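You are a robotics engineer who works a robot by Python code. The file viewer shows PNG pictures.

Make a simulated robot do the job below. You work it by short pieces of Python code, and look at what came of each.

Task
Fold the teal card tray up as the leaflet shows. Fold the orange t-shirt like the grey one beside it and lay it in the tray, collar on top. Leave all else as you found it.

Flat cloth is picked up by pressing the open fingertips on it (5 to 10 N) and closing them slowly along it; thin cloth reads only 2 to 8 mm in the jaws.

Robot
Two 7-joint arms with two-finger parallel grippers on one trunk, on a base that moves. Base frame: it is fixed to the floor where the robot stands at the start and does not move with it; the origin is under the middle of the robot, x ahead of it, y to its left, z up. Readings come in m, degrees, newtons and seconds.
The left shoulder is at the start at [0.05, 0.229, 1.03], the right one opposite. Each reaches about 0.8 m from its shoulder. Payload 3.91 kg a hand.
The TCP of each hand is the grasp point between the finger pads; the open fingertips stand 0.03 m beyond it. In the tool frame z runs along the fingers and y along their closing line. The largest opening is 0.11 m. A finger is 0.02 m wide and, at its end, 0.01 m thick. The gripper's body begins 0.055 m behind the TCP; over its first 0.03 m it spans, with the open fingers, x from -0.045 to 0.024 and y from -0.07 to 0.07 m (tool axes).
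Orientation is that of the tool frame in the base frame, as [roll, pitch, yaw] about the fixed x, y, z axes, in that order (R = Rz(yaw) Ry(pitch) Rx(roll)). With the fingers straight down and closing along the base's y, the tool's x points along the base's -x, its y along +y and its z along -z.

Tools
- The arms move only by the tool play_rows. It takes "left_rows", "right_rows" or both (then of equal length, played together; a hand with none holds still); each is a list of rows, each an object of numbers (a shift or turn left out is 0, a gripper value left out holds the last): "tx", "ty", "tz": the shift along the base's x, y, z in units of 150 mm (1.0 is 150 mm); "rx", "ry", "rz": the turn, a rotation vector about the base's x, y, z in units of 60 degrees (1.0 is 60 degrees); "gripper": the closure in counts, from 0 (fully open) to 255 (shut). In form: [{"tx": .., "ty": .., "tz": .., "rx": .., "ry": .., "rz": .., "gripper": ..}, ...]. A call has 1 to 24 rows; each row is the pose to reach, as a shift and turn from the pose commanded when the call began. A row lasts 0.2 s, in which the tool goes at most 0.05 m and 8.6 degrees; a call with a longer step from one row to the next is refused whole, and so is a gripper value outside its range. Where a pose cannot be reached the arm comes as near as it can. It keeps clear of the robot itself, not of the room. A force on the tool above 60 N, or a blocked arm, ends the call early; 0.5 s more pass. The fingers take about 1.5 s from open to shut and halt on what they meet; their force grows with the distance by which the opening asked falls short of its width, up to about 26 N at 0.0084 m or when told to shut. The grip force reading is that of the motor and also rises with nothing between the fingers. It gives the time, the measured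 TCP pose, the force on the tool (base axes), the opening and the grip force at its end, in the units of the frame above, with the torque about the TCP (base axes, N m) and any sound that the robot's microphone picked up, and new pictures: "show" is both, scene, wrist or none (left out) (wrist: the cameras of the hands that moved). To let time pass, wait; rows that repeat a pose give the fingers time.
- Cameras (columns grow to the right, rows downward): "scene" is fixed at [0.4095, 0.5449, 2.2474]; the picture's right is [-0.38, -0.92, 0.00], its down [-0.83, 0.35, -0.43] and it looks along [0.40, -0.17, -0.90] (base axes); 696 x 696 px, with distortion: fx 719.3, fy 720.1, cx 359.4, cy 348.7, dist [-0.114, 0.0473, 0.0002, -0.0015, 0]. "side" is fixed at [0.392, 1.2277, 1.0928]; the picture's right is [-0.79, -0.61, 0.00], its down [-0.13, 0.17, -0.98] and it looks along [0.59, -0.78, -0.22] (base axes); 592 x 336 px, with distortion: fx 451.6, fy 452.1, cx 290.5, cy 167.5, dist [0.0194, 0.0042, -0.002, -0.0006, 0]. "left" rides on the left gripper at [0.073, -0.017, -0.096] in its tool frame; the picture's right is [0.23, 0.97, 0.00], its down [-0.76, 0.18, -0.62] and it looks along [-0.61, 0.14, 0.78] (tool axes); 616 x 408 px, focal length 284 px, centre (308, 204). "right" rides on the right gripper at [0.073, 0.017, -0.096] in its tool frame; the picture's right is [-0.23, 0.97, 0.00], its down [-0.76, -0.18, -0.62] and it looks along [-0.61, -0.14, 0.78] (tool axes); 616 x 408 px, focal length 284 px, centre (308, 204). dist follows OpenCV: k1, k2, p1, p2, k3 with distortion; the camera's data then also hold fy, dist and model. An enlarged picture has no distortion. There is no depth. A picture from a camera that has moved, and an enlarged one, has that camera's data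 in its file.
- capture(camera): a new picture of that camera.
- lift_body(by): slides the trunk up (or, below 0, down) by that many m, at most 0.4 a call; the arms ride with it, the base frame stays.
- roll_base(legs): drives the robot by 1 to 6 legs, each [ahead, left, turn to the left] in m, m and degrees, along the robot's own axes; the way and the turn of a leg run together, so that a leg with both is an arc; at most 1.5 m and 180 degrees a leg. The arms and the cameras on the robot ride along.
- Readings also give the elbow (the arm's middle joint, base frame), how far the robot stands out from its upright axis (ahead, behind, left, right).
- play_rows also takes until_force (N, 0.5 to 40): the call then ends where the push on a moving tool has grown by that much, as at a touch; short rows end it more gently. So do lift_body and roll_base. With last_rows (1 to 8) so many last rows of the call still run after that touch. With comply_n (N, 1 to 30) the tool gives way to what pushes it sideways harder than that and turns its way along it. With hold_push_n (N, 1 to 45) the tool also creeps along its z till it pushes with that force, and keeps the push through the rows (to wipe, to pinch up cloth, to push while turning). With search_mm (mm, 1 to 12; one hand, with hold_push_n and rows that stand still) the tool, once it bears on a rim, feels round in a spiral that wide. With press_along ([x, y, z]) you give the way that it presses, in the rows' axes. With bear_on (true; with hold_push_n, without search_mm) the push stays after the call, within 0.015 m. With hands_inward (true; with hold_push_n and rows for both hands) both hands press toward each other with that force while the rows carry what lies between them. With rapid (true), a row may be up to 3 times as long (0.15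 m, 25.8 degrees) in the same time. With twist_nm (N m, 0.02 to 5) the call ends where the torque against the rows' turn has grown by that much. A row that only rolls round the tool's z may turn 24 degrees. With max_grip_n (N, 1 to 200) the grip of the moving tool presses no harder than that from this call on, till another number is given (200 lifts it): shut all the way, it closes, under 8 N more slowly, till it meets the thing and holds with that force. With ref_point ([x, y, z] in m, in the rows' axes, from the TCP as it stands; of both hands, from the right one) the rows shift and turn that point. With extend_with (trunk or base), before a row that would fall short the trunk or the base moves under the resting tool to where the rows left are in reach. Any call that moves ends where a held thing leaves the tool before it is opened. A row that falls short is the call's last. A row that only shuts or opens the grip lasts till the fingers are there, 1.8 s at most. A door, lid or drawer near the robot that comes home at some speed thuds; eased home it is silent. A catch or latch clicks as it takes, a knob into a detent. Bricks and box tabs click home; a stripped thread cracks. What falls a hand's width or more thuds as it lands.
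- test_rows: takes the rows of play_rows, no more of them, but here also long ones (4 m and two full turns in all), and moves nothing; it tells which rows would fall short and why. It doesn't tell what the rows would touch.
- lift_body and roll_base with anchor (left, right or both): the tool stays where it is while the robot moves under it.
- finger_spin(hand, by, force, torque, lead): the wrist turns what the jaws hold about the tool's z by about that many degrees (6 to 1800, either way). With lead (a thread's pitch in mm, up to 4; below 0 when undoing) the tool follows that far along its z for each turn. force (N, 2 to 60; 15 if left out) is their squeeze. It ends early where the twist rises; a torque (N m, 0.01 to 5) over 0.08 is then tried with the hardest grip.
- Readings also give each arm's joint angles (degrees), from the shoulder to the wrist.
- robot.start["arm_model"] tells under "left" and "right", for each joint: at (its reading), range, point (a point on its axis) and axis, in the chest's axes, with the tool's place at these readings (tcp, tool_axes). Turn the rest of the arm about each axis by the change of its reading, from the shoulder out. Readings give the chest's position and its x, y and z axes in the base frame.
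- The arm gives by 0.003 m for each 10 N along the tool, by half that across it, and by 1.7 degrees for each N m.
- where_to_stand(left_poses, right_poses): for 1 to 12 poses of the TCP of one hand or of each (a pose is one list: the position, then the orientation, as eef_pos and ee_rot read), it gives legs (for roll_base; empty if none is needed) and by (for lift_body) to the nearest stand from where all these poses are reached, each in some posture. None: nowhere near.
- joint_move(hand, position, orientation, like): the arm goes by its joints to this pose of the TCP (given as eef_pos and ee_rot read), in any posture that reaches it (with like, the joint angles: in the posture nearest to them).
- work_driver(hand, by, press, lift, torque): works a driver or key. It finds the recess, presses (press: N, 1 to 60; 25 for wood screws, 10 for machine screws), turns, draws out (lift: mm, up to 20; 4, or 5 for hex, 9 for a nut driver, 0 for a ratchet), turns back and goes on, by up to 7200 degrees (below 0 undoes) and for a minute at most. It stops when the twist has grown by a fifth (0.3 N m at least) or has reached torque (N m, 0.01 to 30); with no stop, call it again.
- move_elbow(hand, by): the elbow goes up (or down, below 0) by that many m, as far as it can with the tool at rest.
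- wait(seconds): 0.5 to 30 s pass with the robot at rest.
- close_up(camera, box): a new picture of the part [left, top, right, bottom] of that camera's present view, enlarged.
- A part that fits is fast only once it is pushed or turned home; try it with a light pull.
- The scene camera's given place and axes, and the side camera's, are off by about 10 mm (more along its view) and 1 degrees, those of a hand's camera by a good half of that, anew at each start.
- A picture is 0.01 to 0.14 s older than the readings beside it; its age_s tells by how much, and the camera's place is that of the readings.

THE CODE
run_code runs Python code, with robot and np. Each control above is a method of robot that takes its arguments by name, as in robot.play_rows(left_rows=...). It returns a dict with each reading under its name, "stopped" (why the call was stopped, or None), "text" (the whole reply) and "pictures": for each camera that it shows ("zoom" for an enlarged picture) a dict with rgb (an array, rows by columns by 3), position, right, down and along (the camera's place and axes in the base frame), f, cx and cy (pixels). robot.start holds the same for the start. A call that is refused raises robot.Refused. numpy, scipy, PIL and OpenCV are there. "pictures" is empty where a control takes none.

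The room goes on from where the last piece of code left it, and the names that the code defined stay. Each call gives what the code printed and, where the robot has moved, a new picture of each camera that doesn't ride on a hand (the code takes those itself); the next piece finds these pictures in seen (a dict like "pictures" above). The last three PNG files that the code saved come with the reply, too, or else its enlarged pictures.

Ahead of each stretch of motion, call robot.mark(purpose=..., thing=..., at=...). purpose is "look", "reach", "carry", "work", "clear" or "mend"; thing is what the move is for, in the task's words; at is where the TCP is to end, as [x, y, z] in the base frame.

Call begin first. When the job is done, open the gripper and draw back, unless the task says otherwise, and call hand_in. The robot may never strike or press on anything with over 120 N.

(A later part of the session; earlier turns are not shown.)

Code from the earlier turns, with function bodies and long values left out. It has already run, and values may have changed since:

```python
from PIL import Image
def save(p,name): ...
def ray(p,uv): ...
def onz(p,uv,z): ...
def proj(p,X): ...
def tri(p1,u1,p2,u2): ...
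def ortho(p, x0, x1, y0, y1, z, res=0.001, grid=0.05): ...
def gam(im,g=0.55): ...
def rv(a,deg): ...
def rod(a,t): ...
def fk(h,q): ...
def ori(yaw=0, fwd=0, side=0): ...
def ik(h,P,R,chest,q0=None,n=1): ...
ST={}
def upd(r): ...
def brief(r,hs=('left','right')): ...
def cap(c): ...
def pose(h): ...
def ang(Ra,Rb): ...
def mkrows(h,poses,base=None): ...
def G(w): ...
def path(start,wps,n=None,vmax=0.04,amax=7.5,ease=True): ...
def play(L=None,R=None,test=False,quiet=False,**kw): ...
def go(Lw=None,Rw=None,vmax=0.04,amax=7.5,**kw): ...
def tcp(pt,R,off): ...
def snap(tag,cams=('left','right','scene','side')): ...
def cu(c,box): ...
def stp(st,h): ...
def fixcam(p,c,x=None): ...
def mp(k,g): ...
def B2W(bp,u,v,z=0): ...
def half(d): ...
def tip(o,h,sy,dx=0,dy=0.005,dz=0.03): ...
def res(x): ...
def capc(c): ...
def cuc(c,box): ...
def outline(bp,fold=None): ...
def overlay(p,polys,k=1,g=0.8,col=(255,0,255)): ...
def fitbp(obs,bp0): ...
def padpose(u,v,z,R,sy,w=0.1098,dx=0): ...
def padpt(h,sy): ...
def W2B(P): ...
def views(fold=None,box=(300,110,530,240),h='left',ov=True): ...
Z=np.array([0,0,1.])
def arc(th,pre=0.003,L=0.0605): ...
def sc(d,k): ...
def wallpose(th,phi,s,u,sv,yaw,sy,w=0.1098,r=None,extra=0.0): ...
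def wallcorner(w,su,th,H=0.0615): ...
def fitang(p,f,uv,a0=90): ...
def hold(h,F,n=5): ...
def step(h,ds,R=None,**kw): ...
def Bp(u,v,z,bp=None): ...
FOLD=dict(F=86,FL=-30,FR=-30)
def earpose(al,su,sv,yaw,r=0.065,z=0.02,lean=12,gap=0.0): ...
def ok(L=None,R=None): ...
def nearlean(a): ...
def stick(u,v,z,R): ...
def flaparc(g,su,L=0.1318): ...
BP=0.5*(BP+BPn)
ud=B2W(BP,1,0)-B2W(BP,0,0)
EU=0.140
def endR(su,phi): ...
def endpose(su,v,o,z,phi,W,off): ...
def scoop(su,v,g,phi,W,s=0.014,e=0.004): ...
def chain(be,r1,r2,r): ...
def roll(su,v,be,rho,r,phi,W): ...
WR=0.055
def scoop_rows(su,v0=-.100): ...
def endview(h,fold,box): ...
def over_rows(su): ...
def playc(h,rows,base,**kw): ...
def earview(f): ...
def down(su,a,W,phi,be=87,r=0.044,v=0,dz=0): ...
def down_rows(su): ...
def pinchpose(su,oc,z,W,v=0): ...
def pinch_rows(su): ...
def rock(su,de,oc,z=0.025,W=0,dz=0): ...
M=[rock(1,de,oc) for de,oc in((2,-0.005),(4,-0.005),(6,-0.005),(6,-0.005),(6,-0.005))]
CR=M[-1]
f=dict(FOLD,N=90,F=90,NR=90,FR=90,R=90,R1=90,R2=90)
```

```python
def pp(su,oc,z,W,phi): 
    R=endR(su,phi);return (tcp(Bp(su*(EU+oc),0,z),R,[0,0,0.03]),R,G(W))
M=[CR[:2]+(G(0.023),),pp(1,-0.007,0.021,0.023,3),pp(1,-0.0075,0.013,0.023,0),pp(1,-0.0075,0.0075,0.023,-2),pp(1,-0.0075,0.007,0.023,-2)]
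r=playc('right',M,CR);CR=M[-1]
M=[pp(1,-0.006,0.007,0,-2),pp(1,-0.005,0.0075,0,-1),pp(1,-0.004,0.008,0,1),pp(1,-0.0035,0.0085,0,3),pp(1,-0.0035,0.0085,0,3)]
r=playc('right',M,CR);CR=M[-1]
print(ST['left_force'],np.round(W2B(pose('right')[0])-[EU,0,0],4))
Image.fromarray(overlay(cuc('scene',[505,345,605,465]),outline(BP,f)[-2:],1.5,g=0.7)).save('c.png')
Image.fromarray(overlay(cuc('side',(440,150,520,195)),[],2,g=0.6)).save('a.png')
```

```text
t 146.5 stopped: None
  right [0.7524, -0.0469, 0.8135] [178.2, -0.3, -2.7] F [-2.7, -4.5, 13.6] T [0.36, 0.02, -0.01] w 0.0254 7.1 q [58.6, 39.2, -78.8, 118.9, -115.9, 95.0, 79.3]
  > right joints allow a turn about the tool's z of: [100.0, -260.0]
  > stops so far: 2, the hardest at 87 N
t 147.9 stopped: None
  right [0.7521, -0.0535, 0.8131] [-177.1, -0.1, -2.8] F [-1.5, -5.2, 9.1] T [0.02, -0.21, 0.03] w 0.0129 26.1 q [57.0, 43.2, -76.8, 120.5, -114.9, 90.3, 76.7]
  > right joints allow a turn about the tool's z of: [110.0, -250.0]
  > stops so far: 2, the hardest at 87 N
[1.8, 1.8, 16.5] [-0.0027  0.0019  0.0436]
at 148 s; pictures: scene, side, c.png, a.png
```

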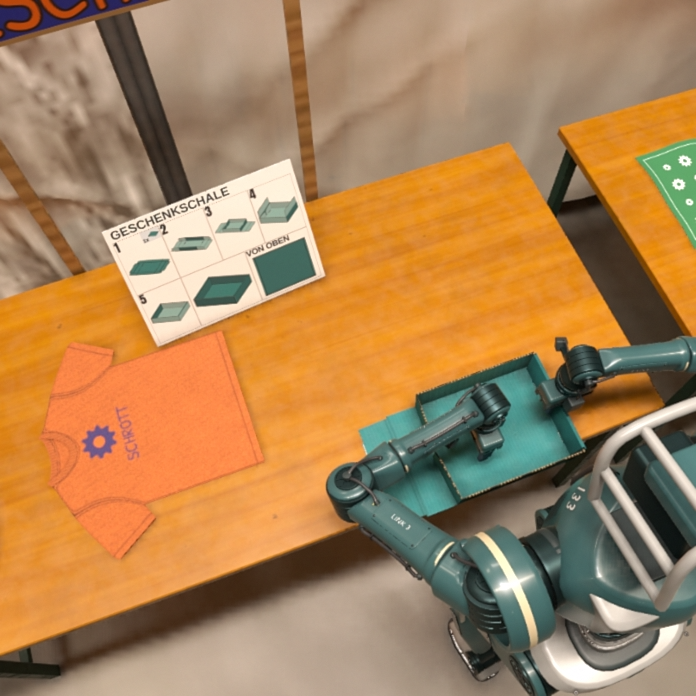

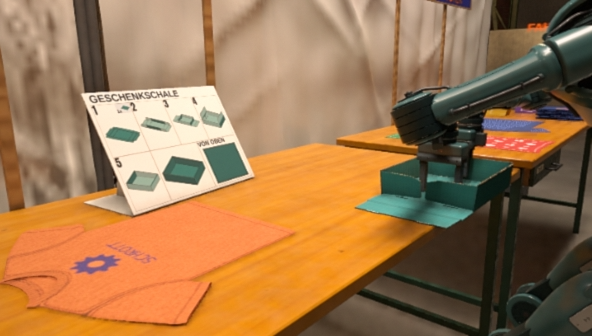

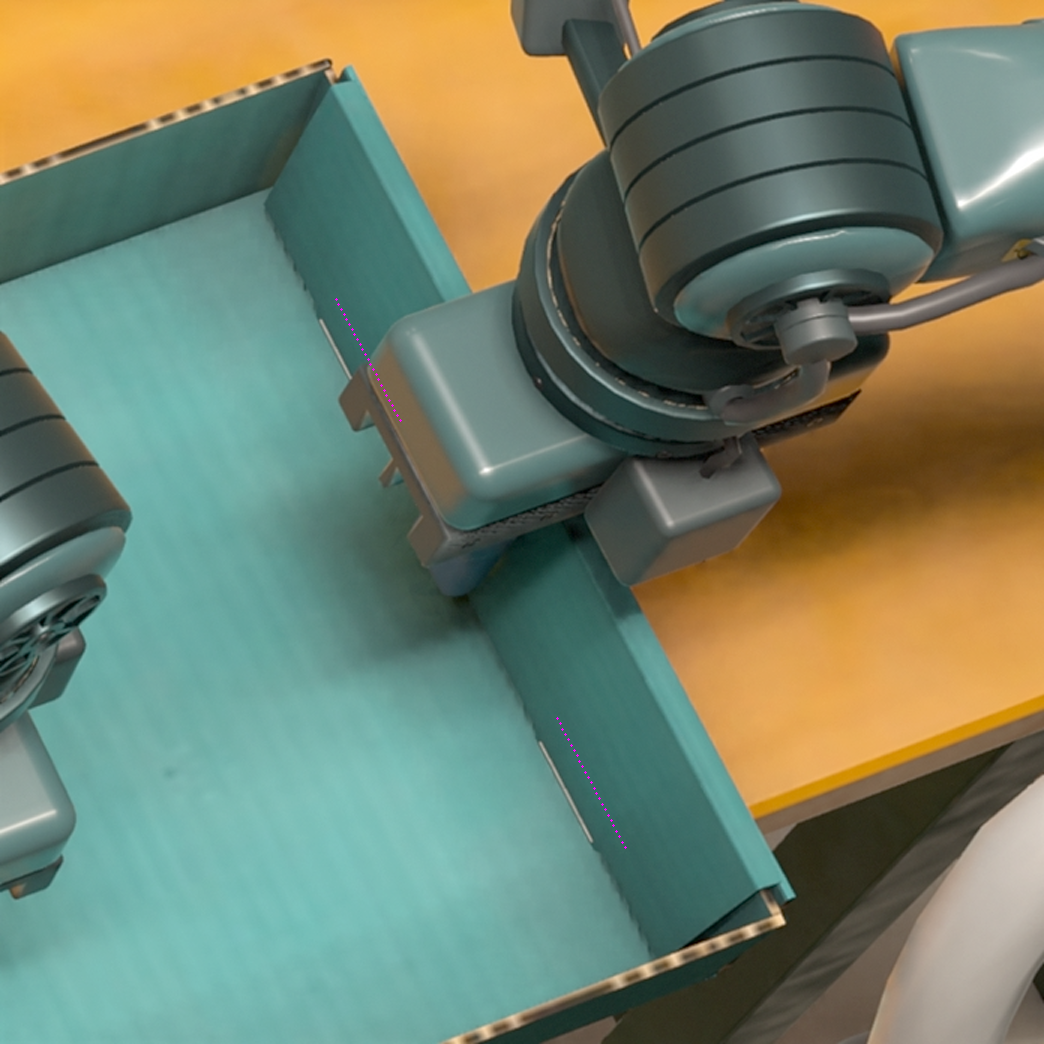

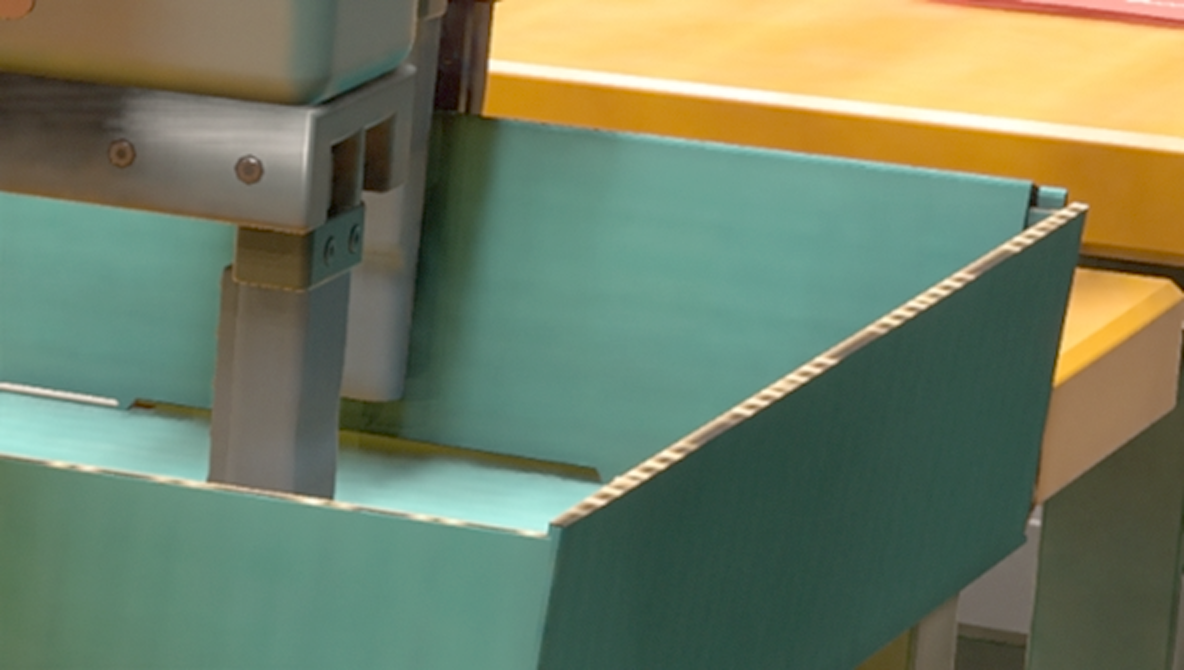

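```python
M=[pp(1,-0.002,0.011,0,3),pp(1,-0.0005,0.0135,0,3),pp(1,0.0,0.015,0,3),pp(1,0.0,0.015,0,3),pp(1,0.0,0.015,0,3)]
r=playc('right',M,CR);CR=M[-1]
print(ST['left_force'],np.round(W2B(pose('right')[0])-[EU,0,0],4))
def tabs(su=1):
    Image.fromarray(overlay(cuc('scene',[505,345,605,465] if su>0 else [385,385,485,505]),outline(BP,f)[-4:],1.5,g=0.7)).save('c.png')
    Image.fromarray(overlay(cuc('side',(440,150,520,195)),[],2,g=0.6)).save('a.png')
tabs()
```

```text
t 149.1 stopped: None
  right [0.7513, -0.0558, 0.8127] [-177.5, -0.1, -3.0] F [1.9, 5.0, -5.4] T [-0.27, -0.18, -0.07] w 0.0108 20.2 q [57.0, 43.5, -76.9, 120.9, -114.8, 90.6, 76.9]
  > right joints allow a turn about the tool's z of: [100.0, -250.0]
  > stops so far: 2, the hardest at 87 N
[0.1, -0.1, 17.5] [-0.0003  0.0012  0.0432]
at 149 s; pictures: scene, side, c.png, a.png
```

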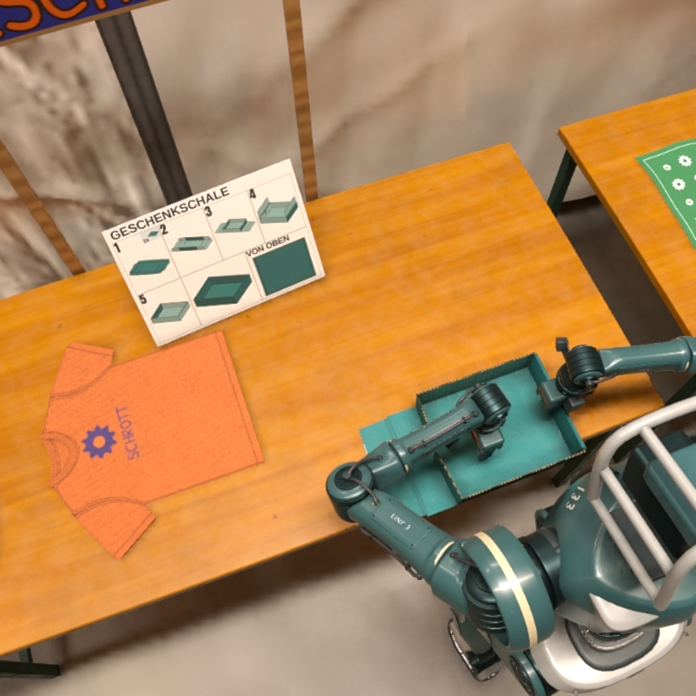

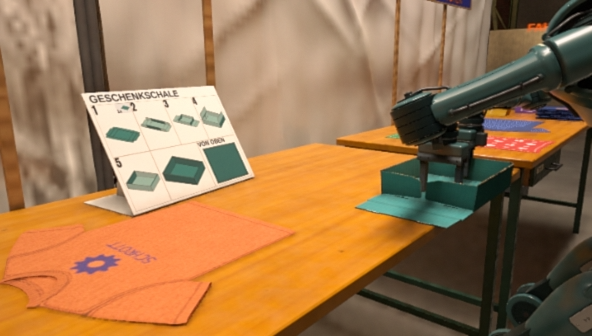

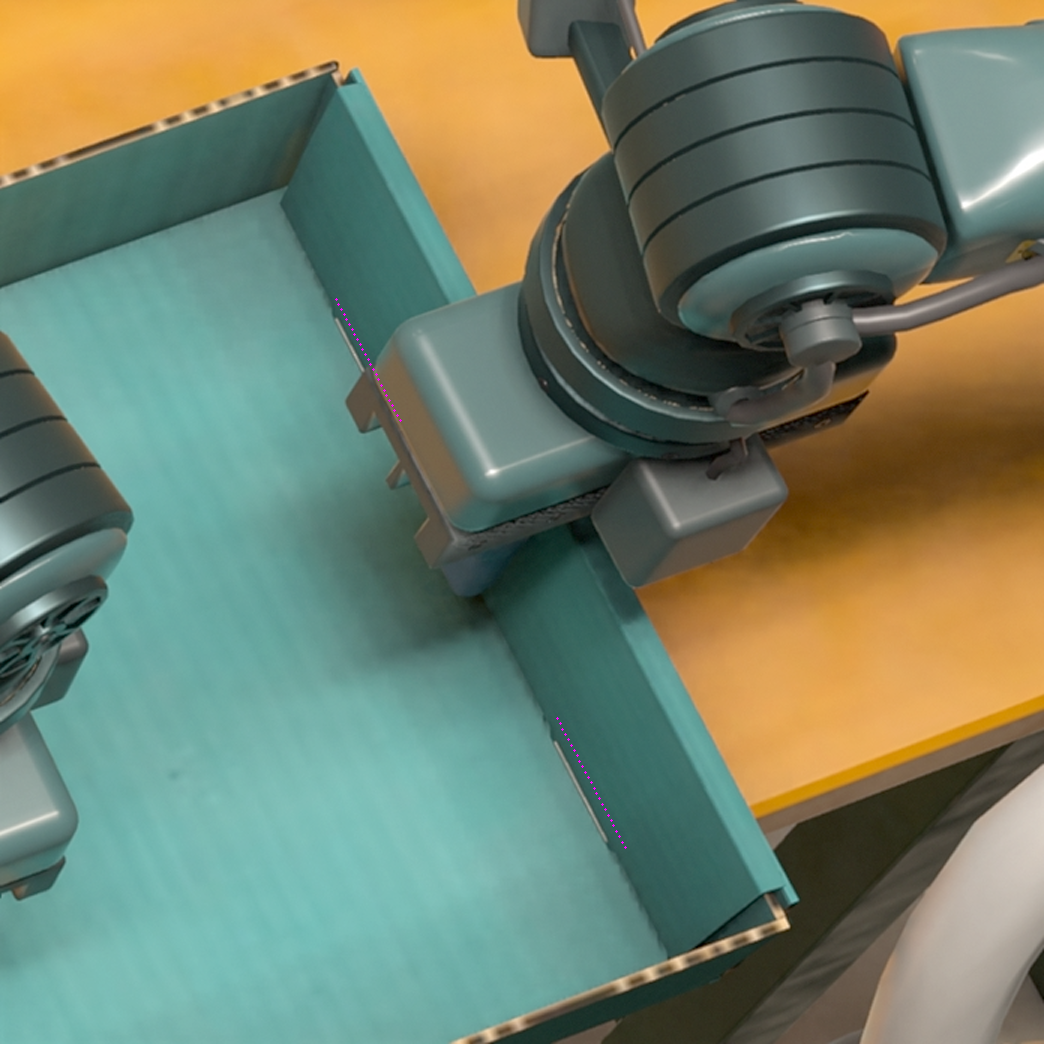

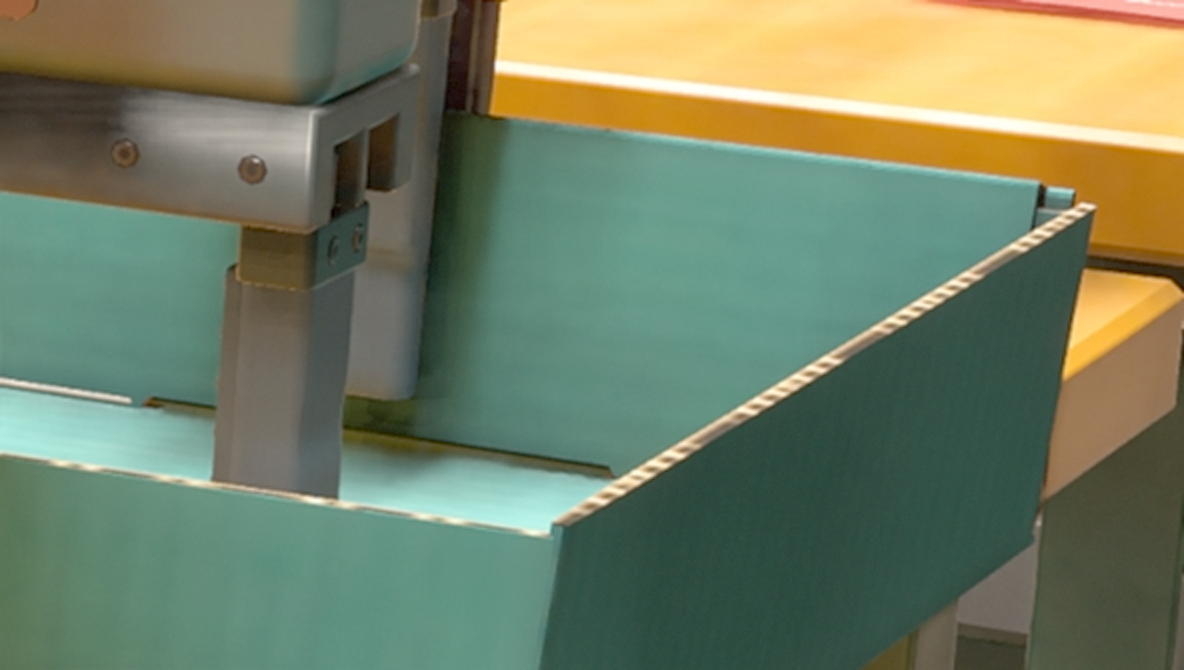

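```python
M=[pp(1,-0.0015,0.013,0,1),pp(1,-0.002,0.011,0,-1),pp(1,-0.0015,0.0095,0,-3),pp(1,-0.0015,0.0085,0,-4),pp(1,-0.0015,0.0085,0,-4)]
r=playc('right',M,CR);CR=M[-1]
print(ST['left_force'],np.round(W2B(pose('right')[0])-[EU,0,0],4))
tabs()
```

```text
t 150.2 stopped: None
  right [0.7525, -0.0538, 0.813] [178.1, 0.1, -2.8] F [-3.4, -12.3, 11.8] T [1.12, 0.12, -0.09] w 0.0117 22.4 q [58.3, 40.3, -78.4, 119.3, -115.6, 95.1, 78.7]
  > right joints allow a turn about the tool's z of: [100.0, -260.0]
  > stops so far: 2, the hardest at 87 N
[1.9, 1.5, 17.0] [-0.0024  0.0023  0.0435]
at 150 s; pictures: scene, side, c.png, a.png
```

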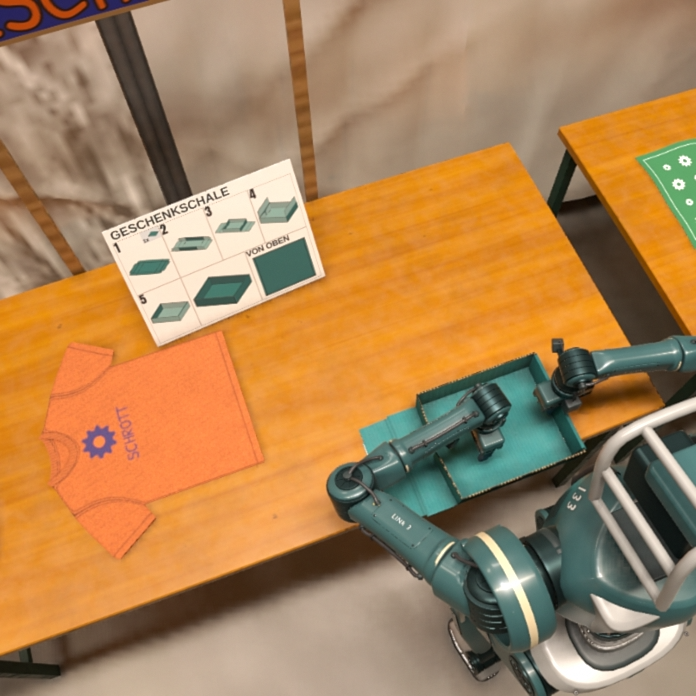

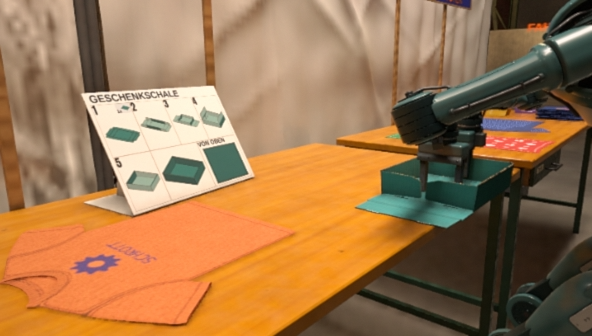

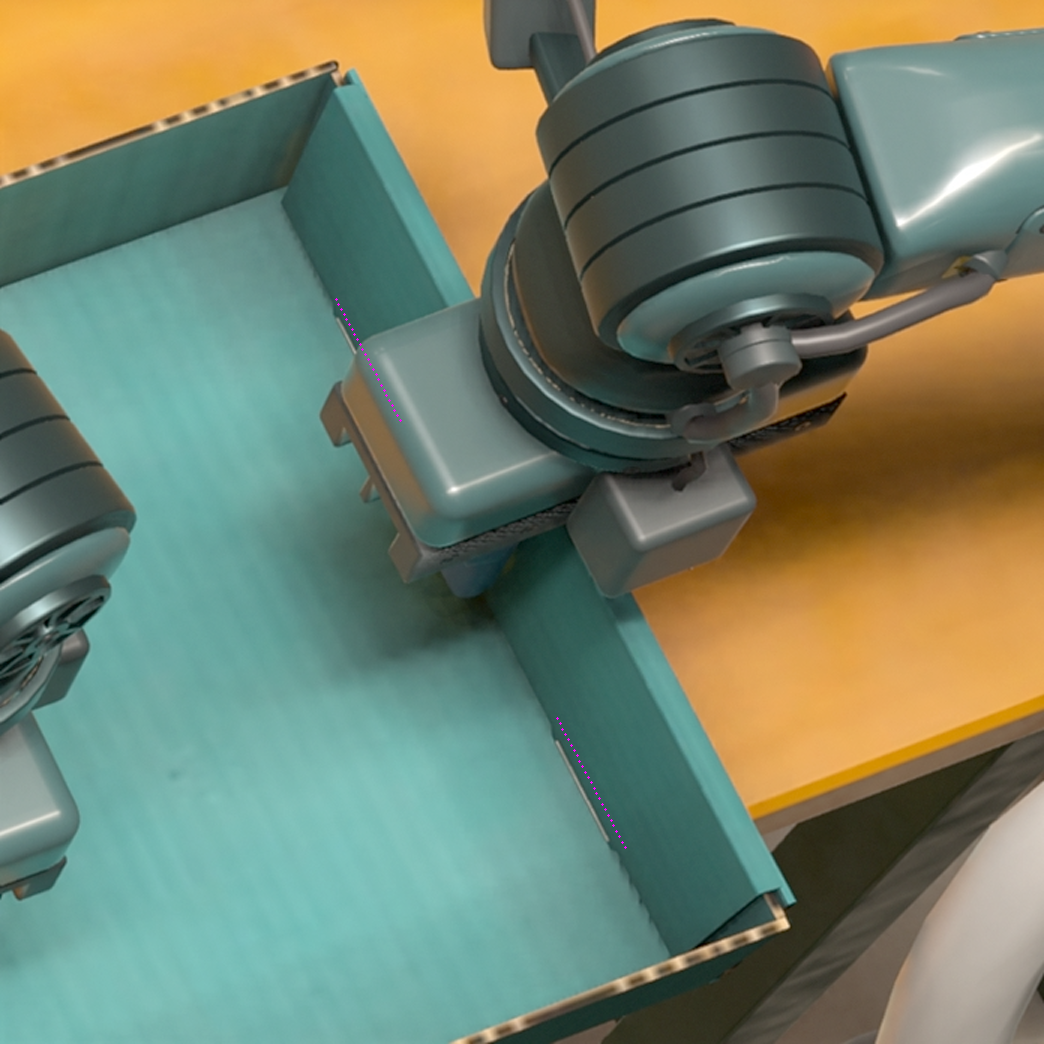

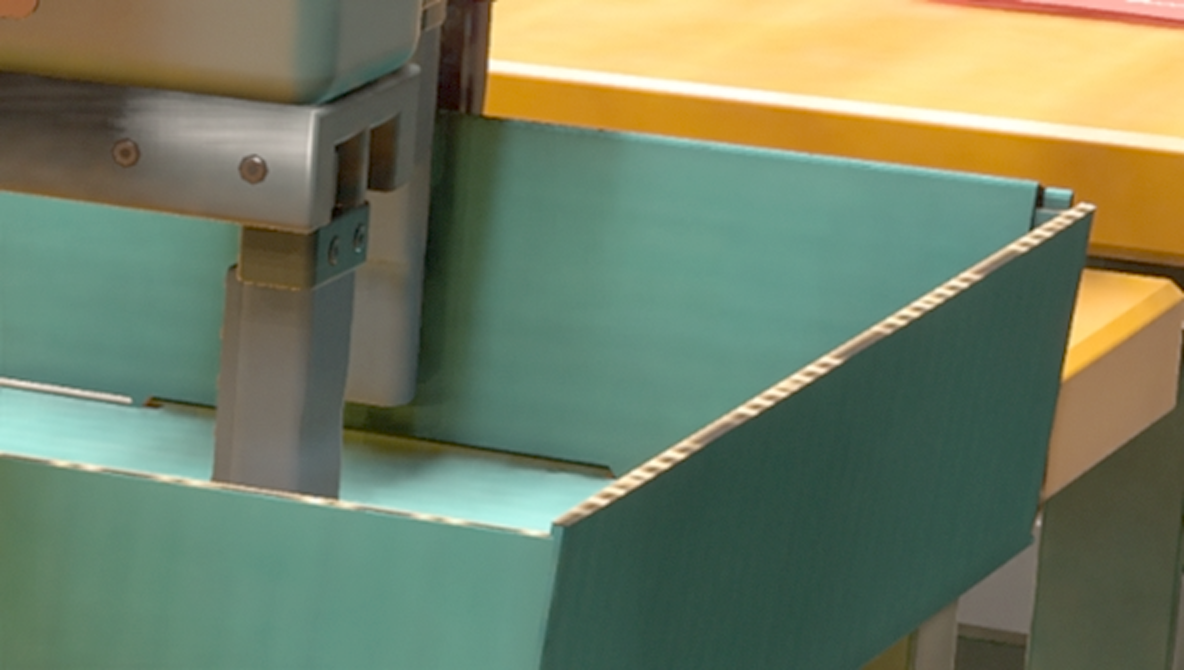

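```python
M=[pp(1,-0.0015,0.0105,0,-2),pp(1,-0.0015,0.012,0,0.5),pp(1,-0.0015,0.012,0,0.5)]
r=playc('right',M,CR);CR=M[-1]
Image.fromarray(overlay(cuc('side',(432,168,462,185)),[],2,g=0.6)).save('a.png')
Image.fromarray(overlay(cuc('scene',[545,418,585,458]),[],1.3,g=0.6)).save('c.png')
Image.fromarray(overlay(capc('right'),[],2,g=0.7)).save('b.png')
```

```text
t 151.0 stopped: None
  right [0.7518, -0.0553, 0.812] [-179.9, 0.0, -2.8] F [1.6, -4.2, 1.4] T [0.0, 0.13, -0.2] w 0.009 26.2 q [58.4, 41.9, -78.7, 120.0, -115.0, 92.4, 78.0]
  > right joints allow a turn about the tool's z of: [110.0, -260.0]
  > stops so far: 2, the hardest at 87 N
at 151 s; pictures: scene, side, a.png, c.png, b.png
```

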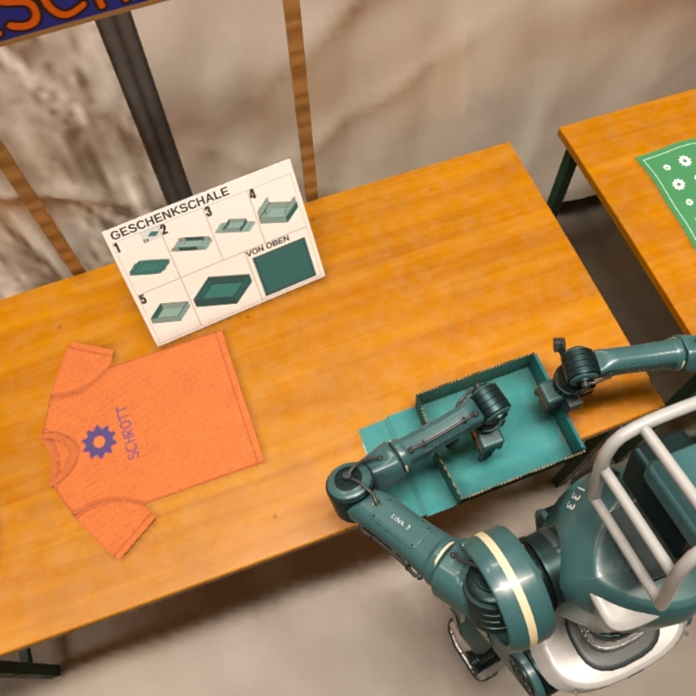

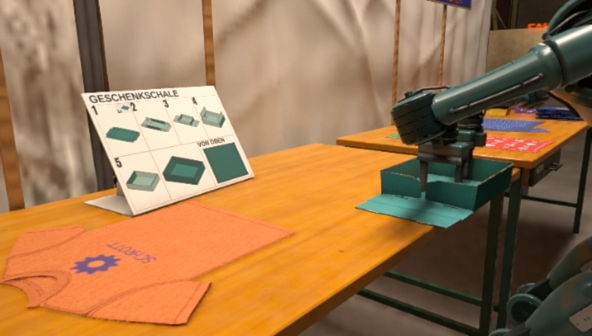

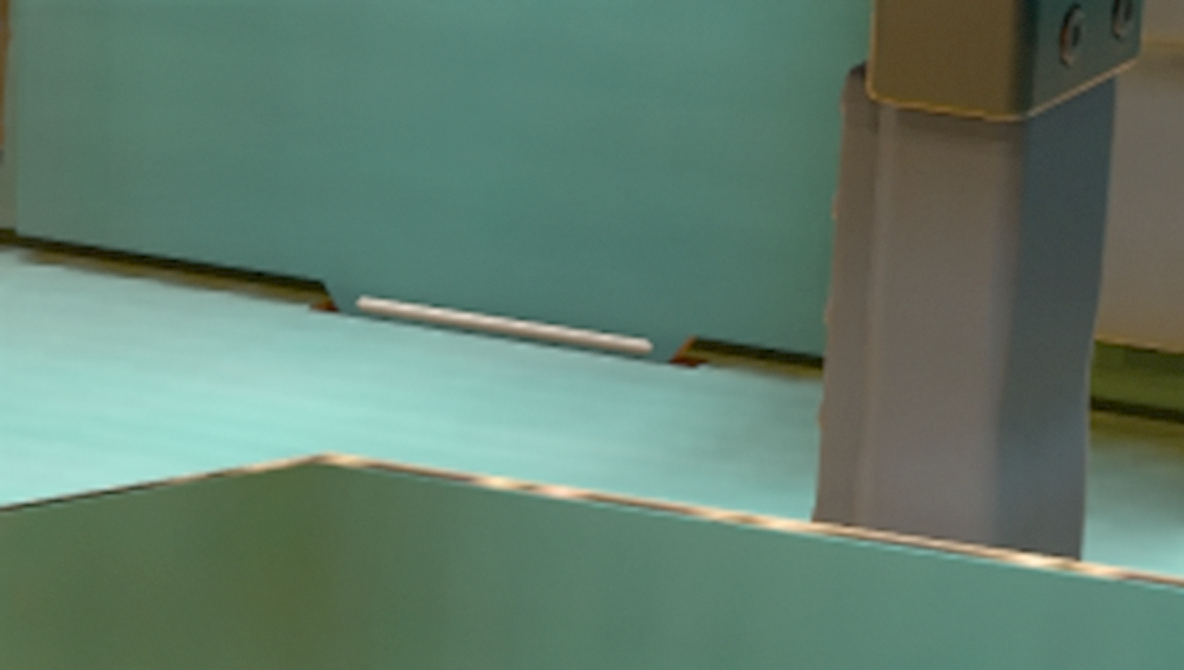

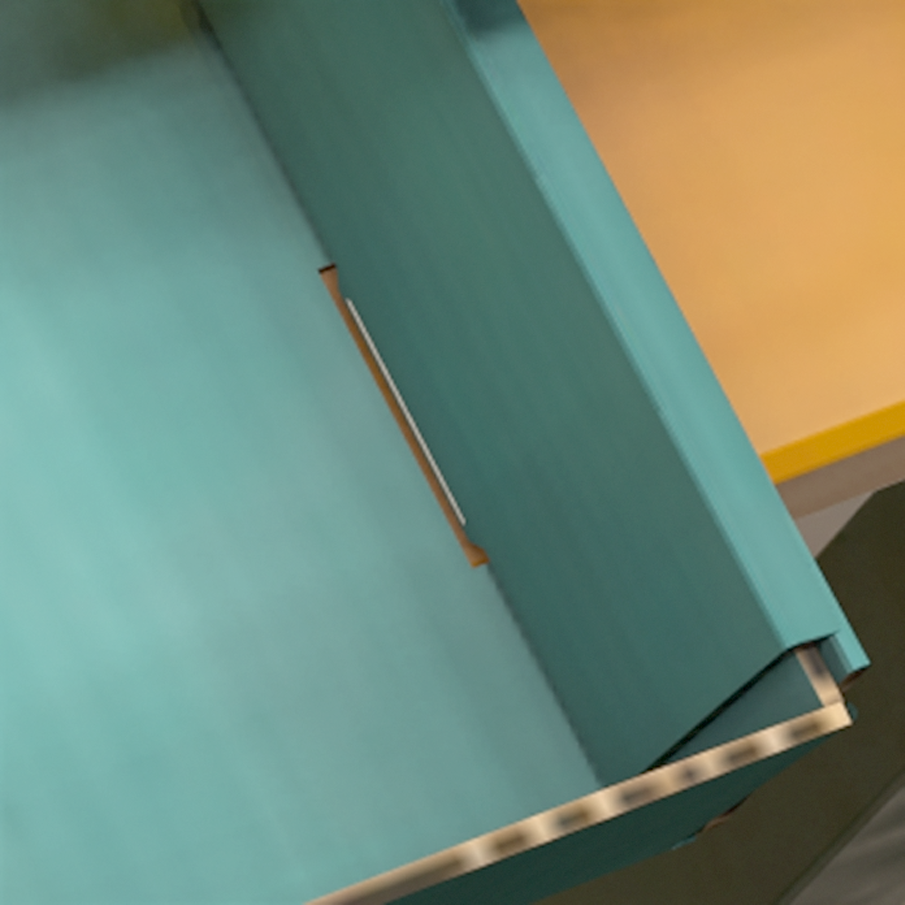

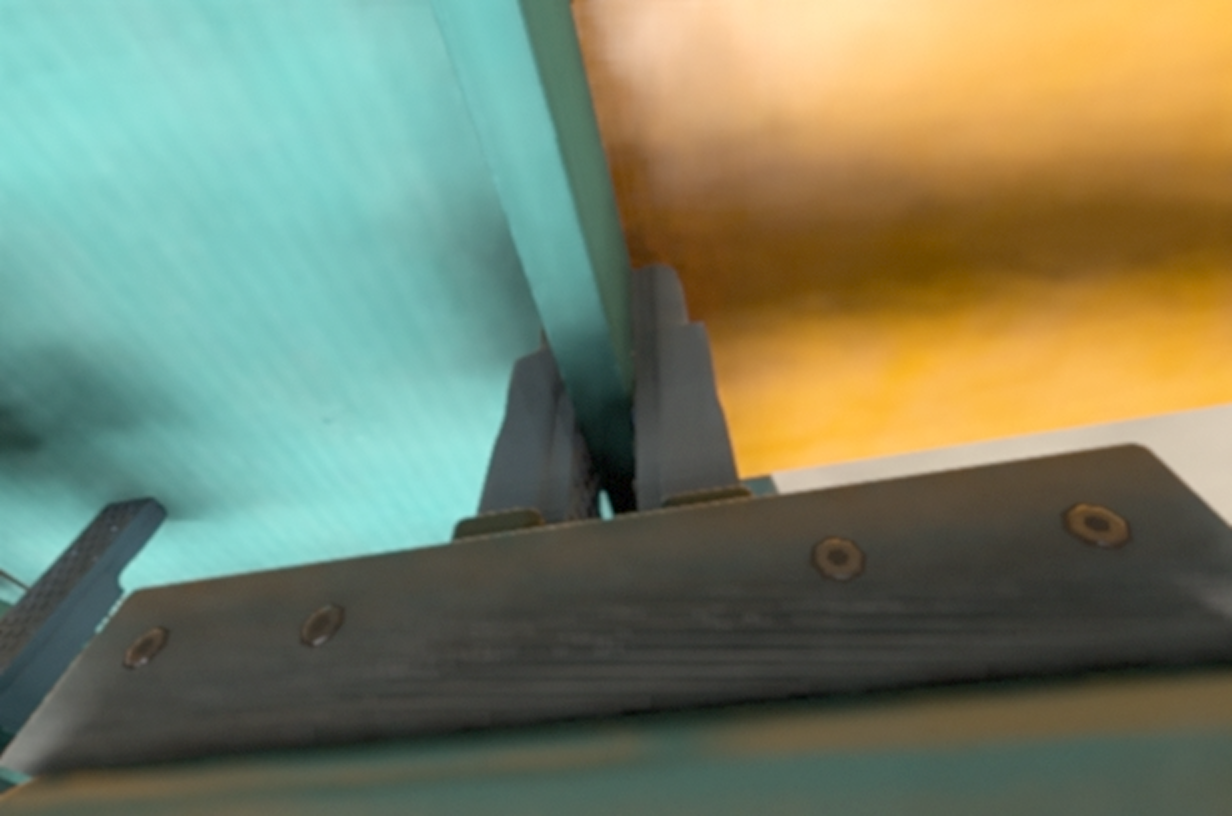

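```python
M=[pp(1,-0.0005,z,0,0.5) for z in(0.012,0.012,0.0095,0.007,0.0045,0.0025,0.0015,0.0015)]
r=playc('right',M,CR,max_grip_n=12);CR=M[-1]
print(ST['left_force'],np.round(W2B(pose('right')[0])-[EU,0,0],4))
Image.fromarray(overlay(cuc('side',(432,168,462,185)),[],2,g=0.6)).save('a.png')
Image.fromarray(overlay(cuc('scene',[545,418,585,458]),[],1.3,g=0.6)).save('c.png')
```

```text
t 152.6 stopped: None
  right [0.7525, -0.0543, 0.8089] [-179.6, -0.4, -2.9] F [-0.3, -4.5, 18.5] T [-0.28, 0.03, -0.09] w 0.0095 13.1 q [57.9, 42.1, -78.9, 119.8, -115.9, 91.6, 77.9]
  > right joints allow a turn about the tool's z of: [110.0, -260.0]
  > heard: click, click
  > stops so far: 2, the hardest at 87 N
[1.9, 2.9, 16.9] [-0.0019  0.0023  0.0394]
at 153 s; pictures: scene, side, a.png, c.png
```

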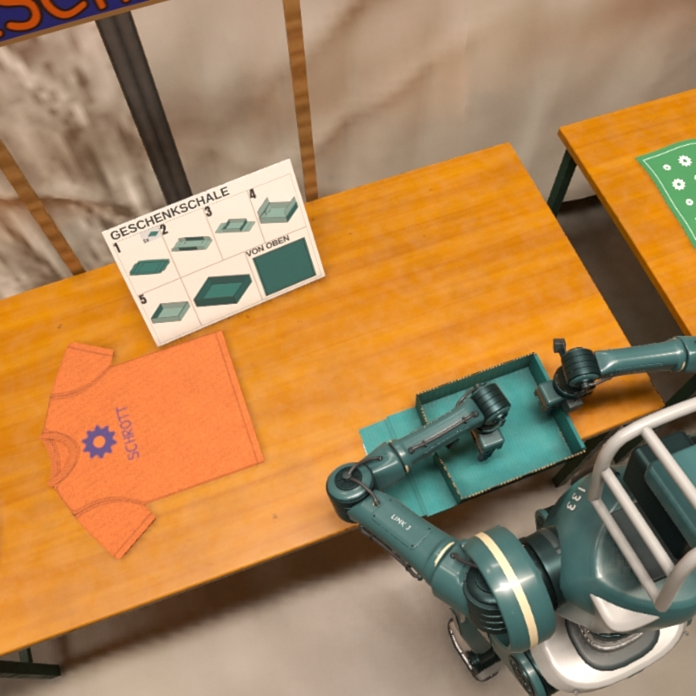

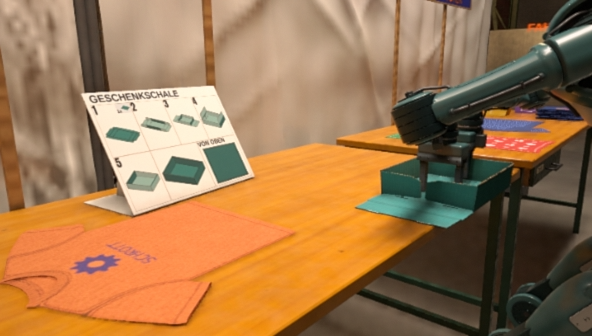

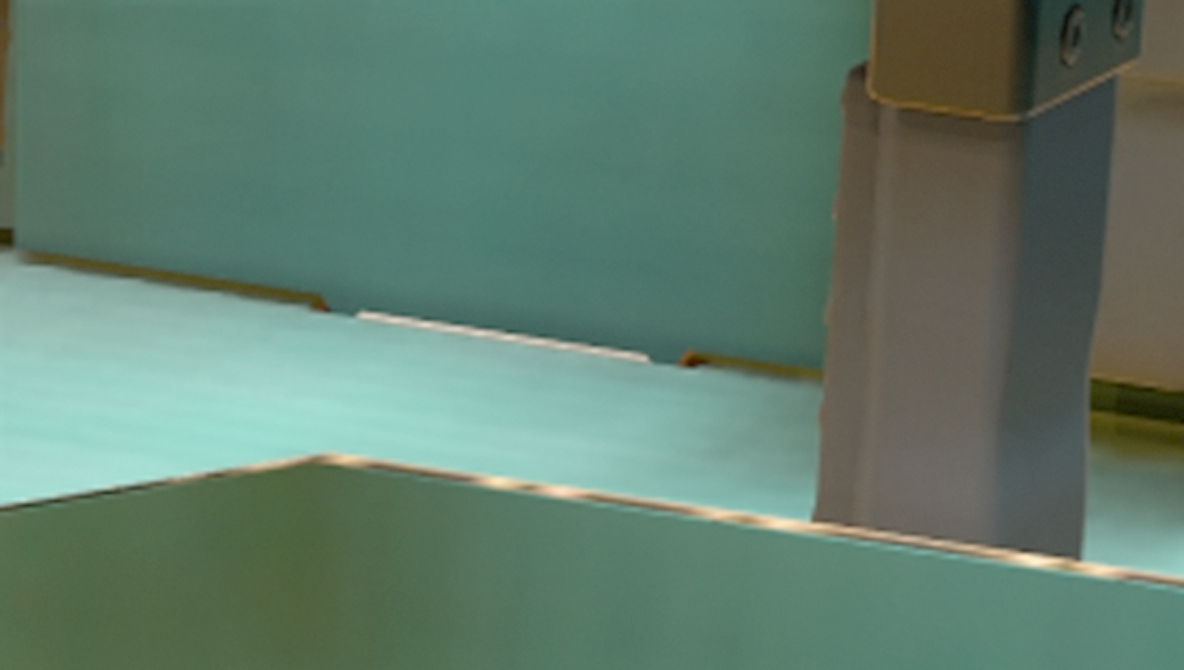

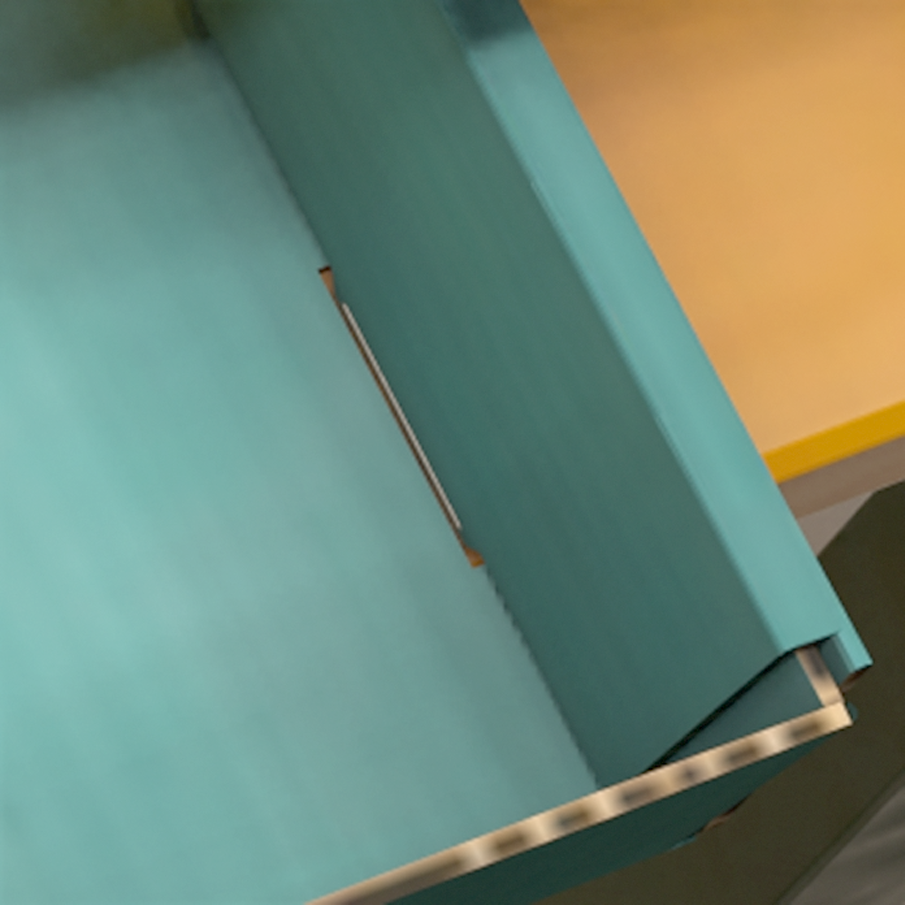

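```python
M=[pp(1,-0.0002,z,0,0.3) for z in(0.000,-0.0015,-0.0025,-0.0025,0.002,0.005)]
r=playc('right',M,CR);CR=M[-1]
robot.mark(purpose='clear',thing='teal card tray (right end wall)',at=list(pp(1,-0.002,0.03,0.04,0)[0]))
M=[CR[:2]+(G(0.04),),pp(1,-0.002,0.012,0.04,0),pp(1,-0.002,0.03,0.04,0)]
r=playc('right',M,CR,max_grip_n=200);CR=M[-1]
Image.fromarray(overlay(cuc('side',(432,168,462,185)),[],2,g=0.6)).save('a.png')
Image.fromarray(overlay(cuc('scene',[400,335,610,520]),outline(BP,dict(f,NL=86,FL=86)),1.5,g=0.7)).save('c.png')
```

```text
t 154.1 stopped: None
  right [0.7511, -0.0543, 0.8045] [-179.7, -0.3, -2.9] F [1.5, -1.2, 0.8] T [-0.14, -0.18, -0.01] w 0.0093 11.9 q [57.6, 42.1, -79.1, 119.7, -116.3, 91.3, 77.8]
  > right joints allow a turn about the tool's z of: [110.0, -260.0]
  > stops so far: 2, the hardest at 87 N
t 156.3 stopped: None
  right [0.7511, -0.0525, 0.8293] [-179.9, 0.3, -2.7] F [0.1, 0.6, -0.8] T [0.01, 0.01, -0.01] w 0.0402 0.1 q [59.8, 41.6, -77.2, 121.1, -112.8, 94.5, 78.9]
  > right joints allow a turn about the tool's z of: [100.0, -250.0]
  > stops so far: 2, the hardest at 87 N
at 156 s; pictures: scene, side, a.png, c.png
```

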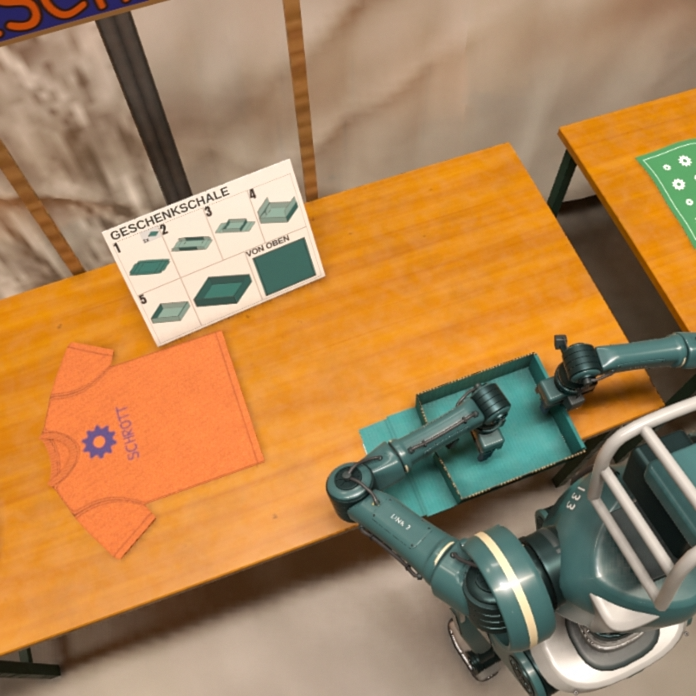

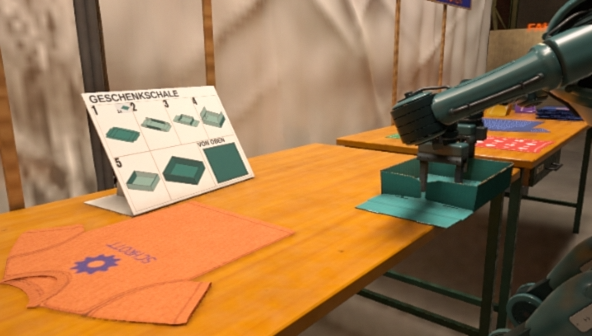

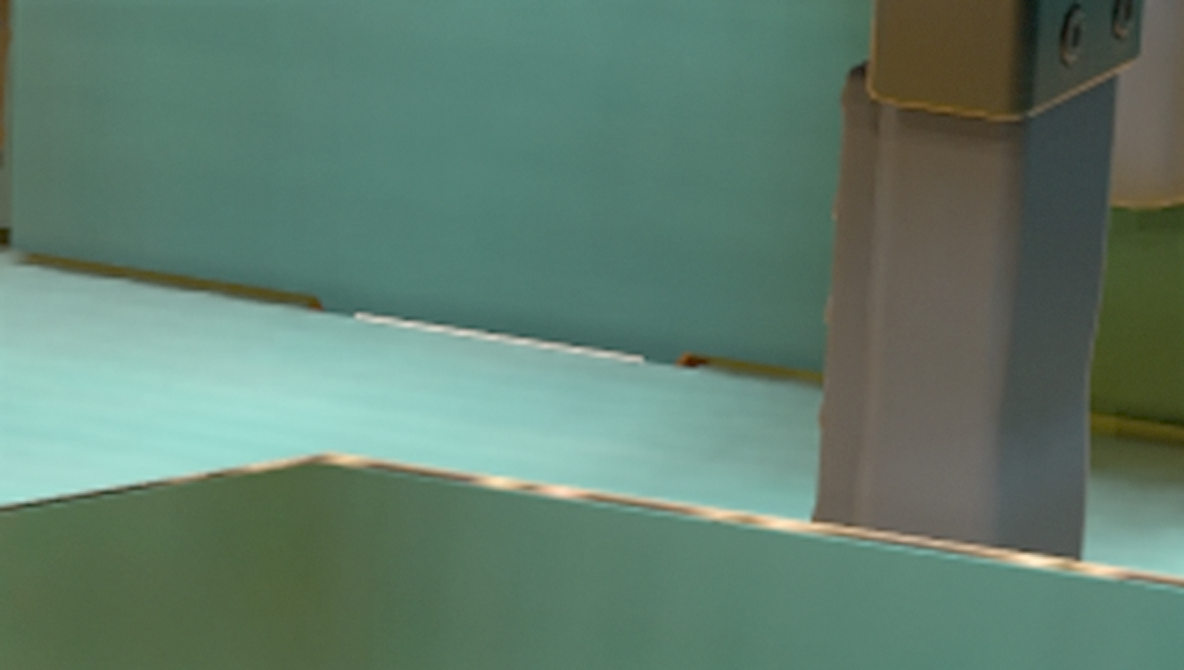

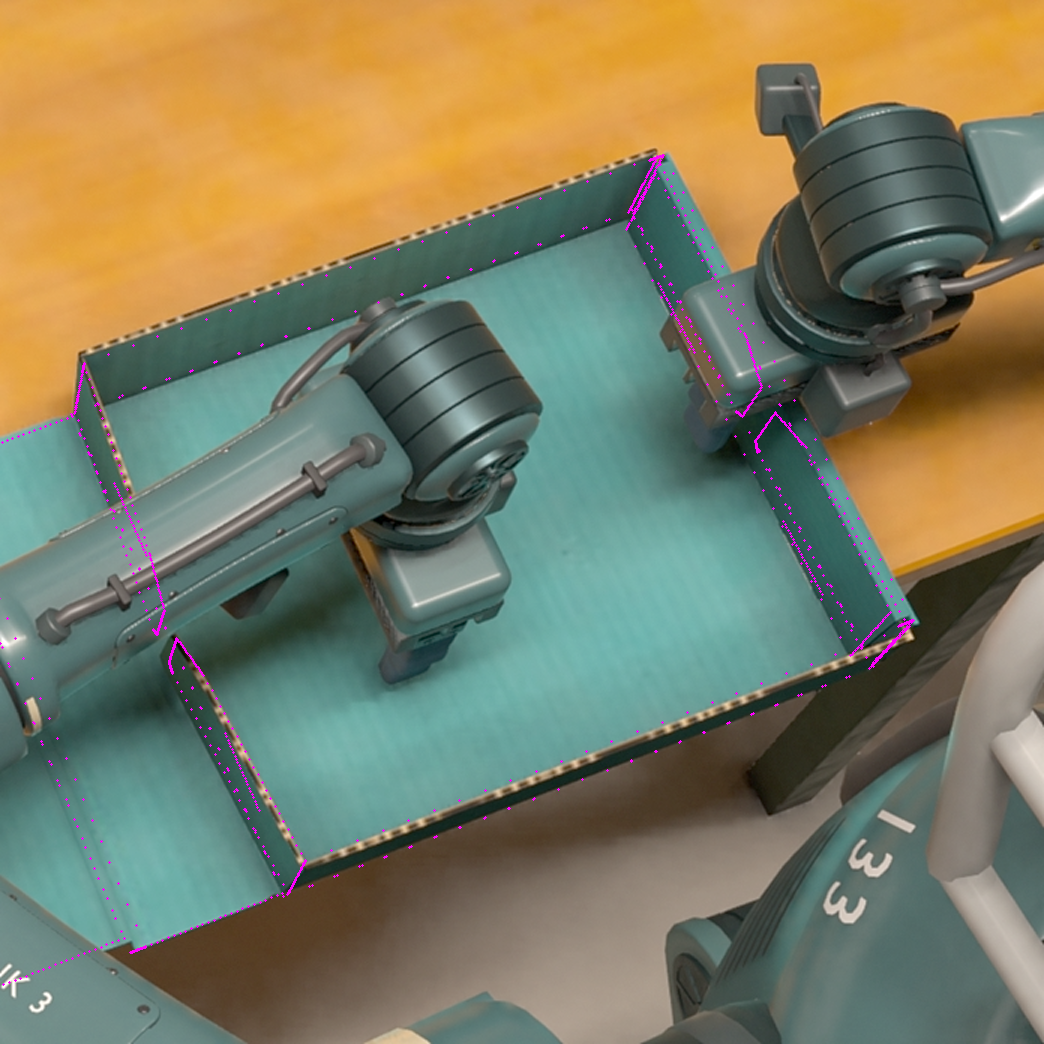

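```python
BP=BP+[-0.0005,-0.001,0]
pl,Rl=pose('left');pr,Rr=CR[:2]
offL=-Z*0.0075
s0=scoop(-1,-0.101,0,25,WR,e=-0.010)
robot.mark(purpose='reach',thing='teal card tray (hold floor, left end flap)',at=list(s0[0]))
y0=BP[2]
Lw=[(pl+[0,0.002,0.035],ori(y0-86),G(WR)),(Bp(-0.10,-0.01,0.115),ori(y0-62,0,-4),G(WR)),(Bp(-0.22,-0.06,0.112),ori(y0-25,0,-16),G(WR)),(s0[0]-ud*0.003+Z*0.055,endR(-1,24),G(WR))]
Lp=[(pl+offL*0.3,Rl)]+path((pl,Rl),Lw)
Rv=endR(1,0)
Rp=path((pr,Rr),[(Bp(0.138,0,0.095),Rv,G(0.04)),(Bp(0.11,0,0.113),Rv,G(0.05)),(Bp(0.06,0,0.09),Rv,G(0.06)),(Bp(0.045,0,0.042),Rv,G(0.06))],len(Lp)-5)
Rp+=[(Bp(0.045,0,z),Rv) for z in(0.037,0.0335,0.030,0.027,0.025)]
args=dict(left_rows=mkrows('left',Lp,(pl+offL,Rl)),right_rows=mkrows('right',Rp,(pr,Rr)))
t=robot.test_rows(**args)['text'];print(len(Lp),len(Rp),t)
if 'every row' in t:
    r=upd(robot.play_rows(**args));brief(r)
    FOLD=dict(N=86,F=86,NL=86,FL=86,NR=90,FR=90,R=90,R1=90,R2=90)
    Image.fromarray(overlay(capc('left'),outline(BP,FOLD),2)).save('b.png')
    Image.fromarray(overlay(cuc('scene',[345,335,610,560]),outline(BP,FOLD),1.5)).save('c.png')
```

```text
16 16 every row is in reach
t 160.6 stopped: None
  left [0.6693, 0.4132, 0.8243] [-155.8, -0.3, 177.4] F [0.8, -0.4, 0.4] T [-0.02, 0.02, 0.01] w 0.0553 0.1 q [40.5, 96.6, -70.9, 125.2, 102.3, -53.1, 16.2]
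  right [0.7545, 0.0396, 0.8024] [179.9, 0.0, -2.8] F [-3.2, -3.2, 20.7] T [-0.18, 0.1, -0.02] w 0.0604 0.7 q [59.7, 23.9, -81.9, 109.9, -117.5, 94.6, 85.7]
  > left joints allow a turn about the tool's z of: [180.0, -150.0]
  > right joints allow a turn about the tool's z of: [100.0, -260.0]
  > stops so far: 2, the hardest at 87 N
at 161 s; pictures: scene, side, b.png, c.png
```

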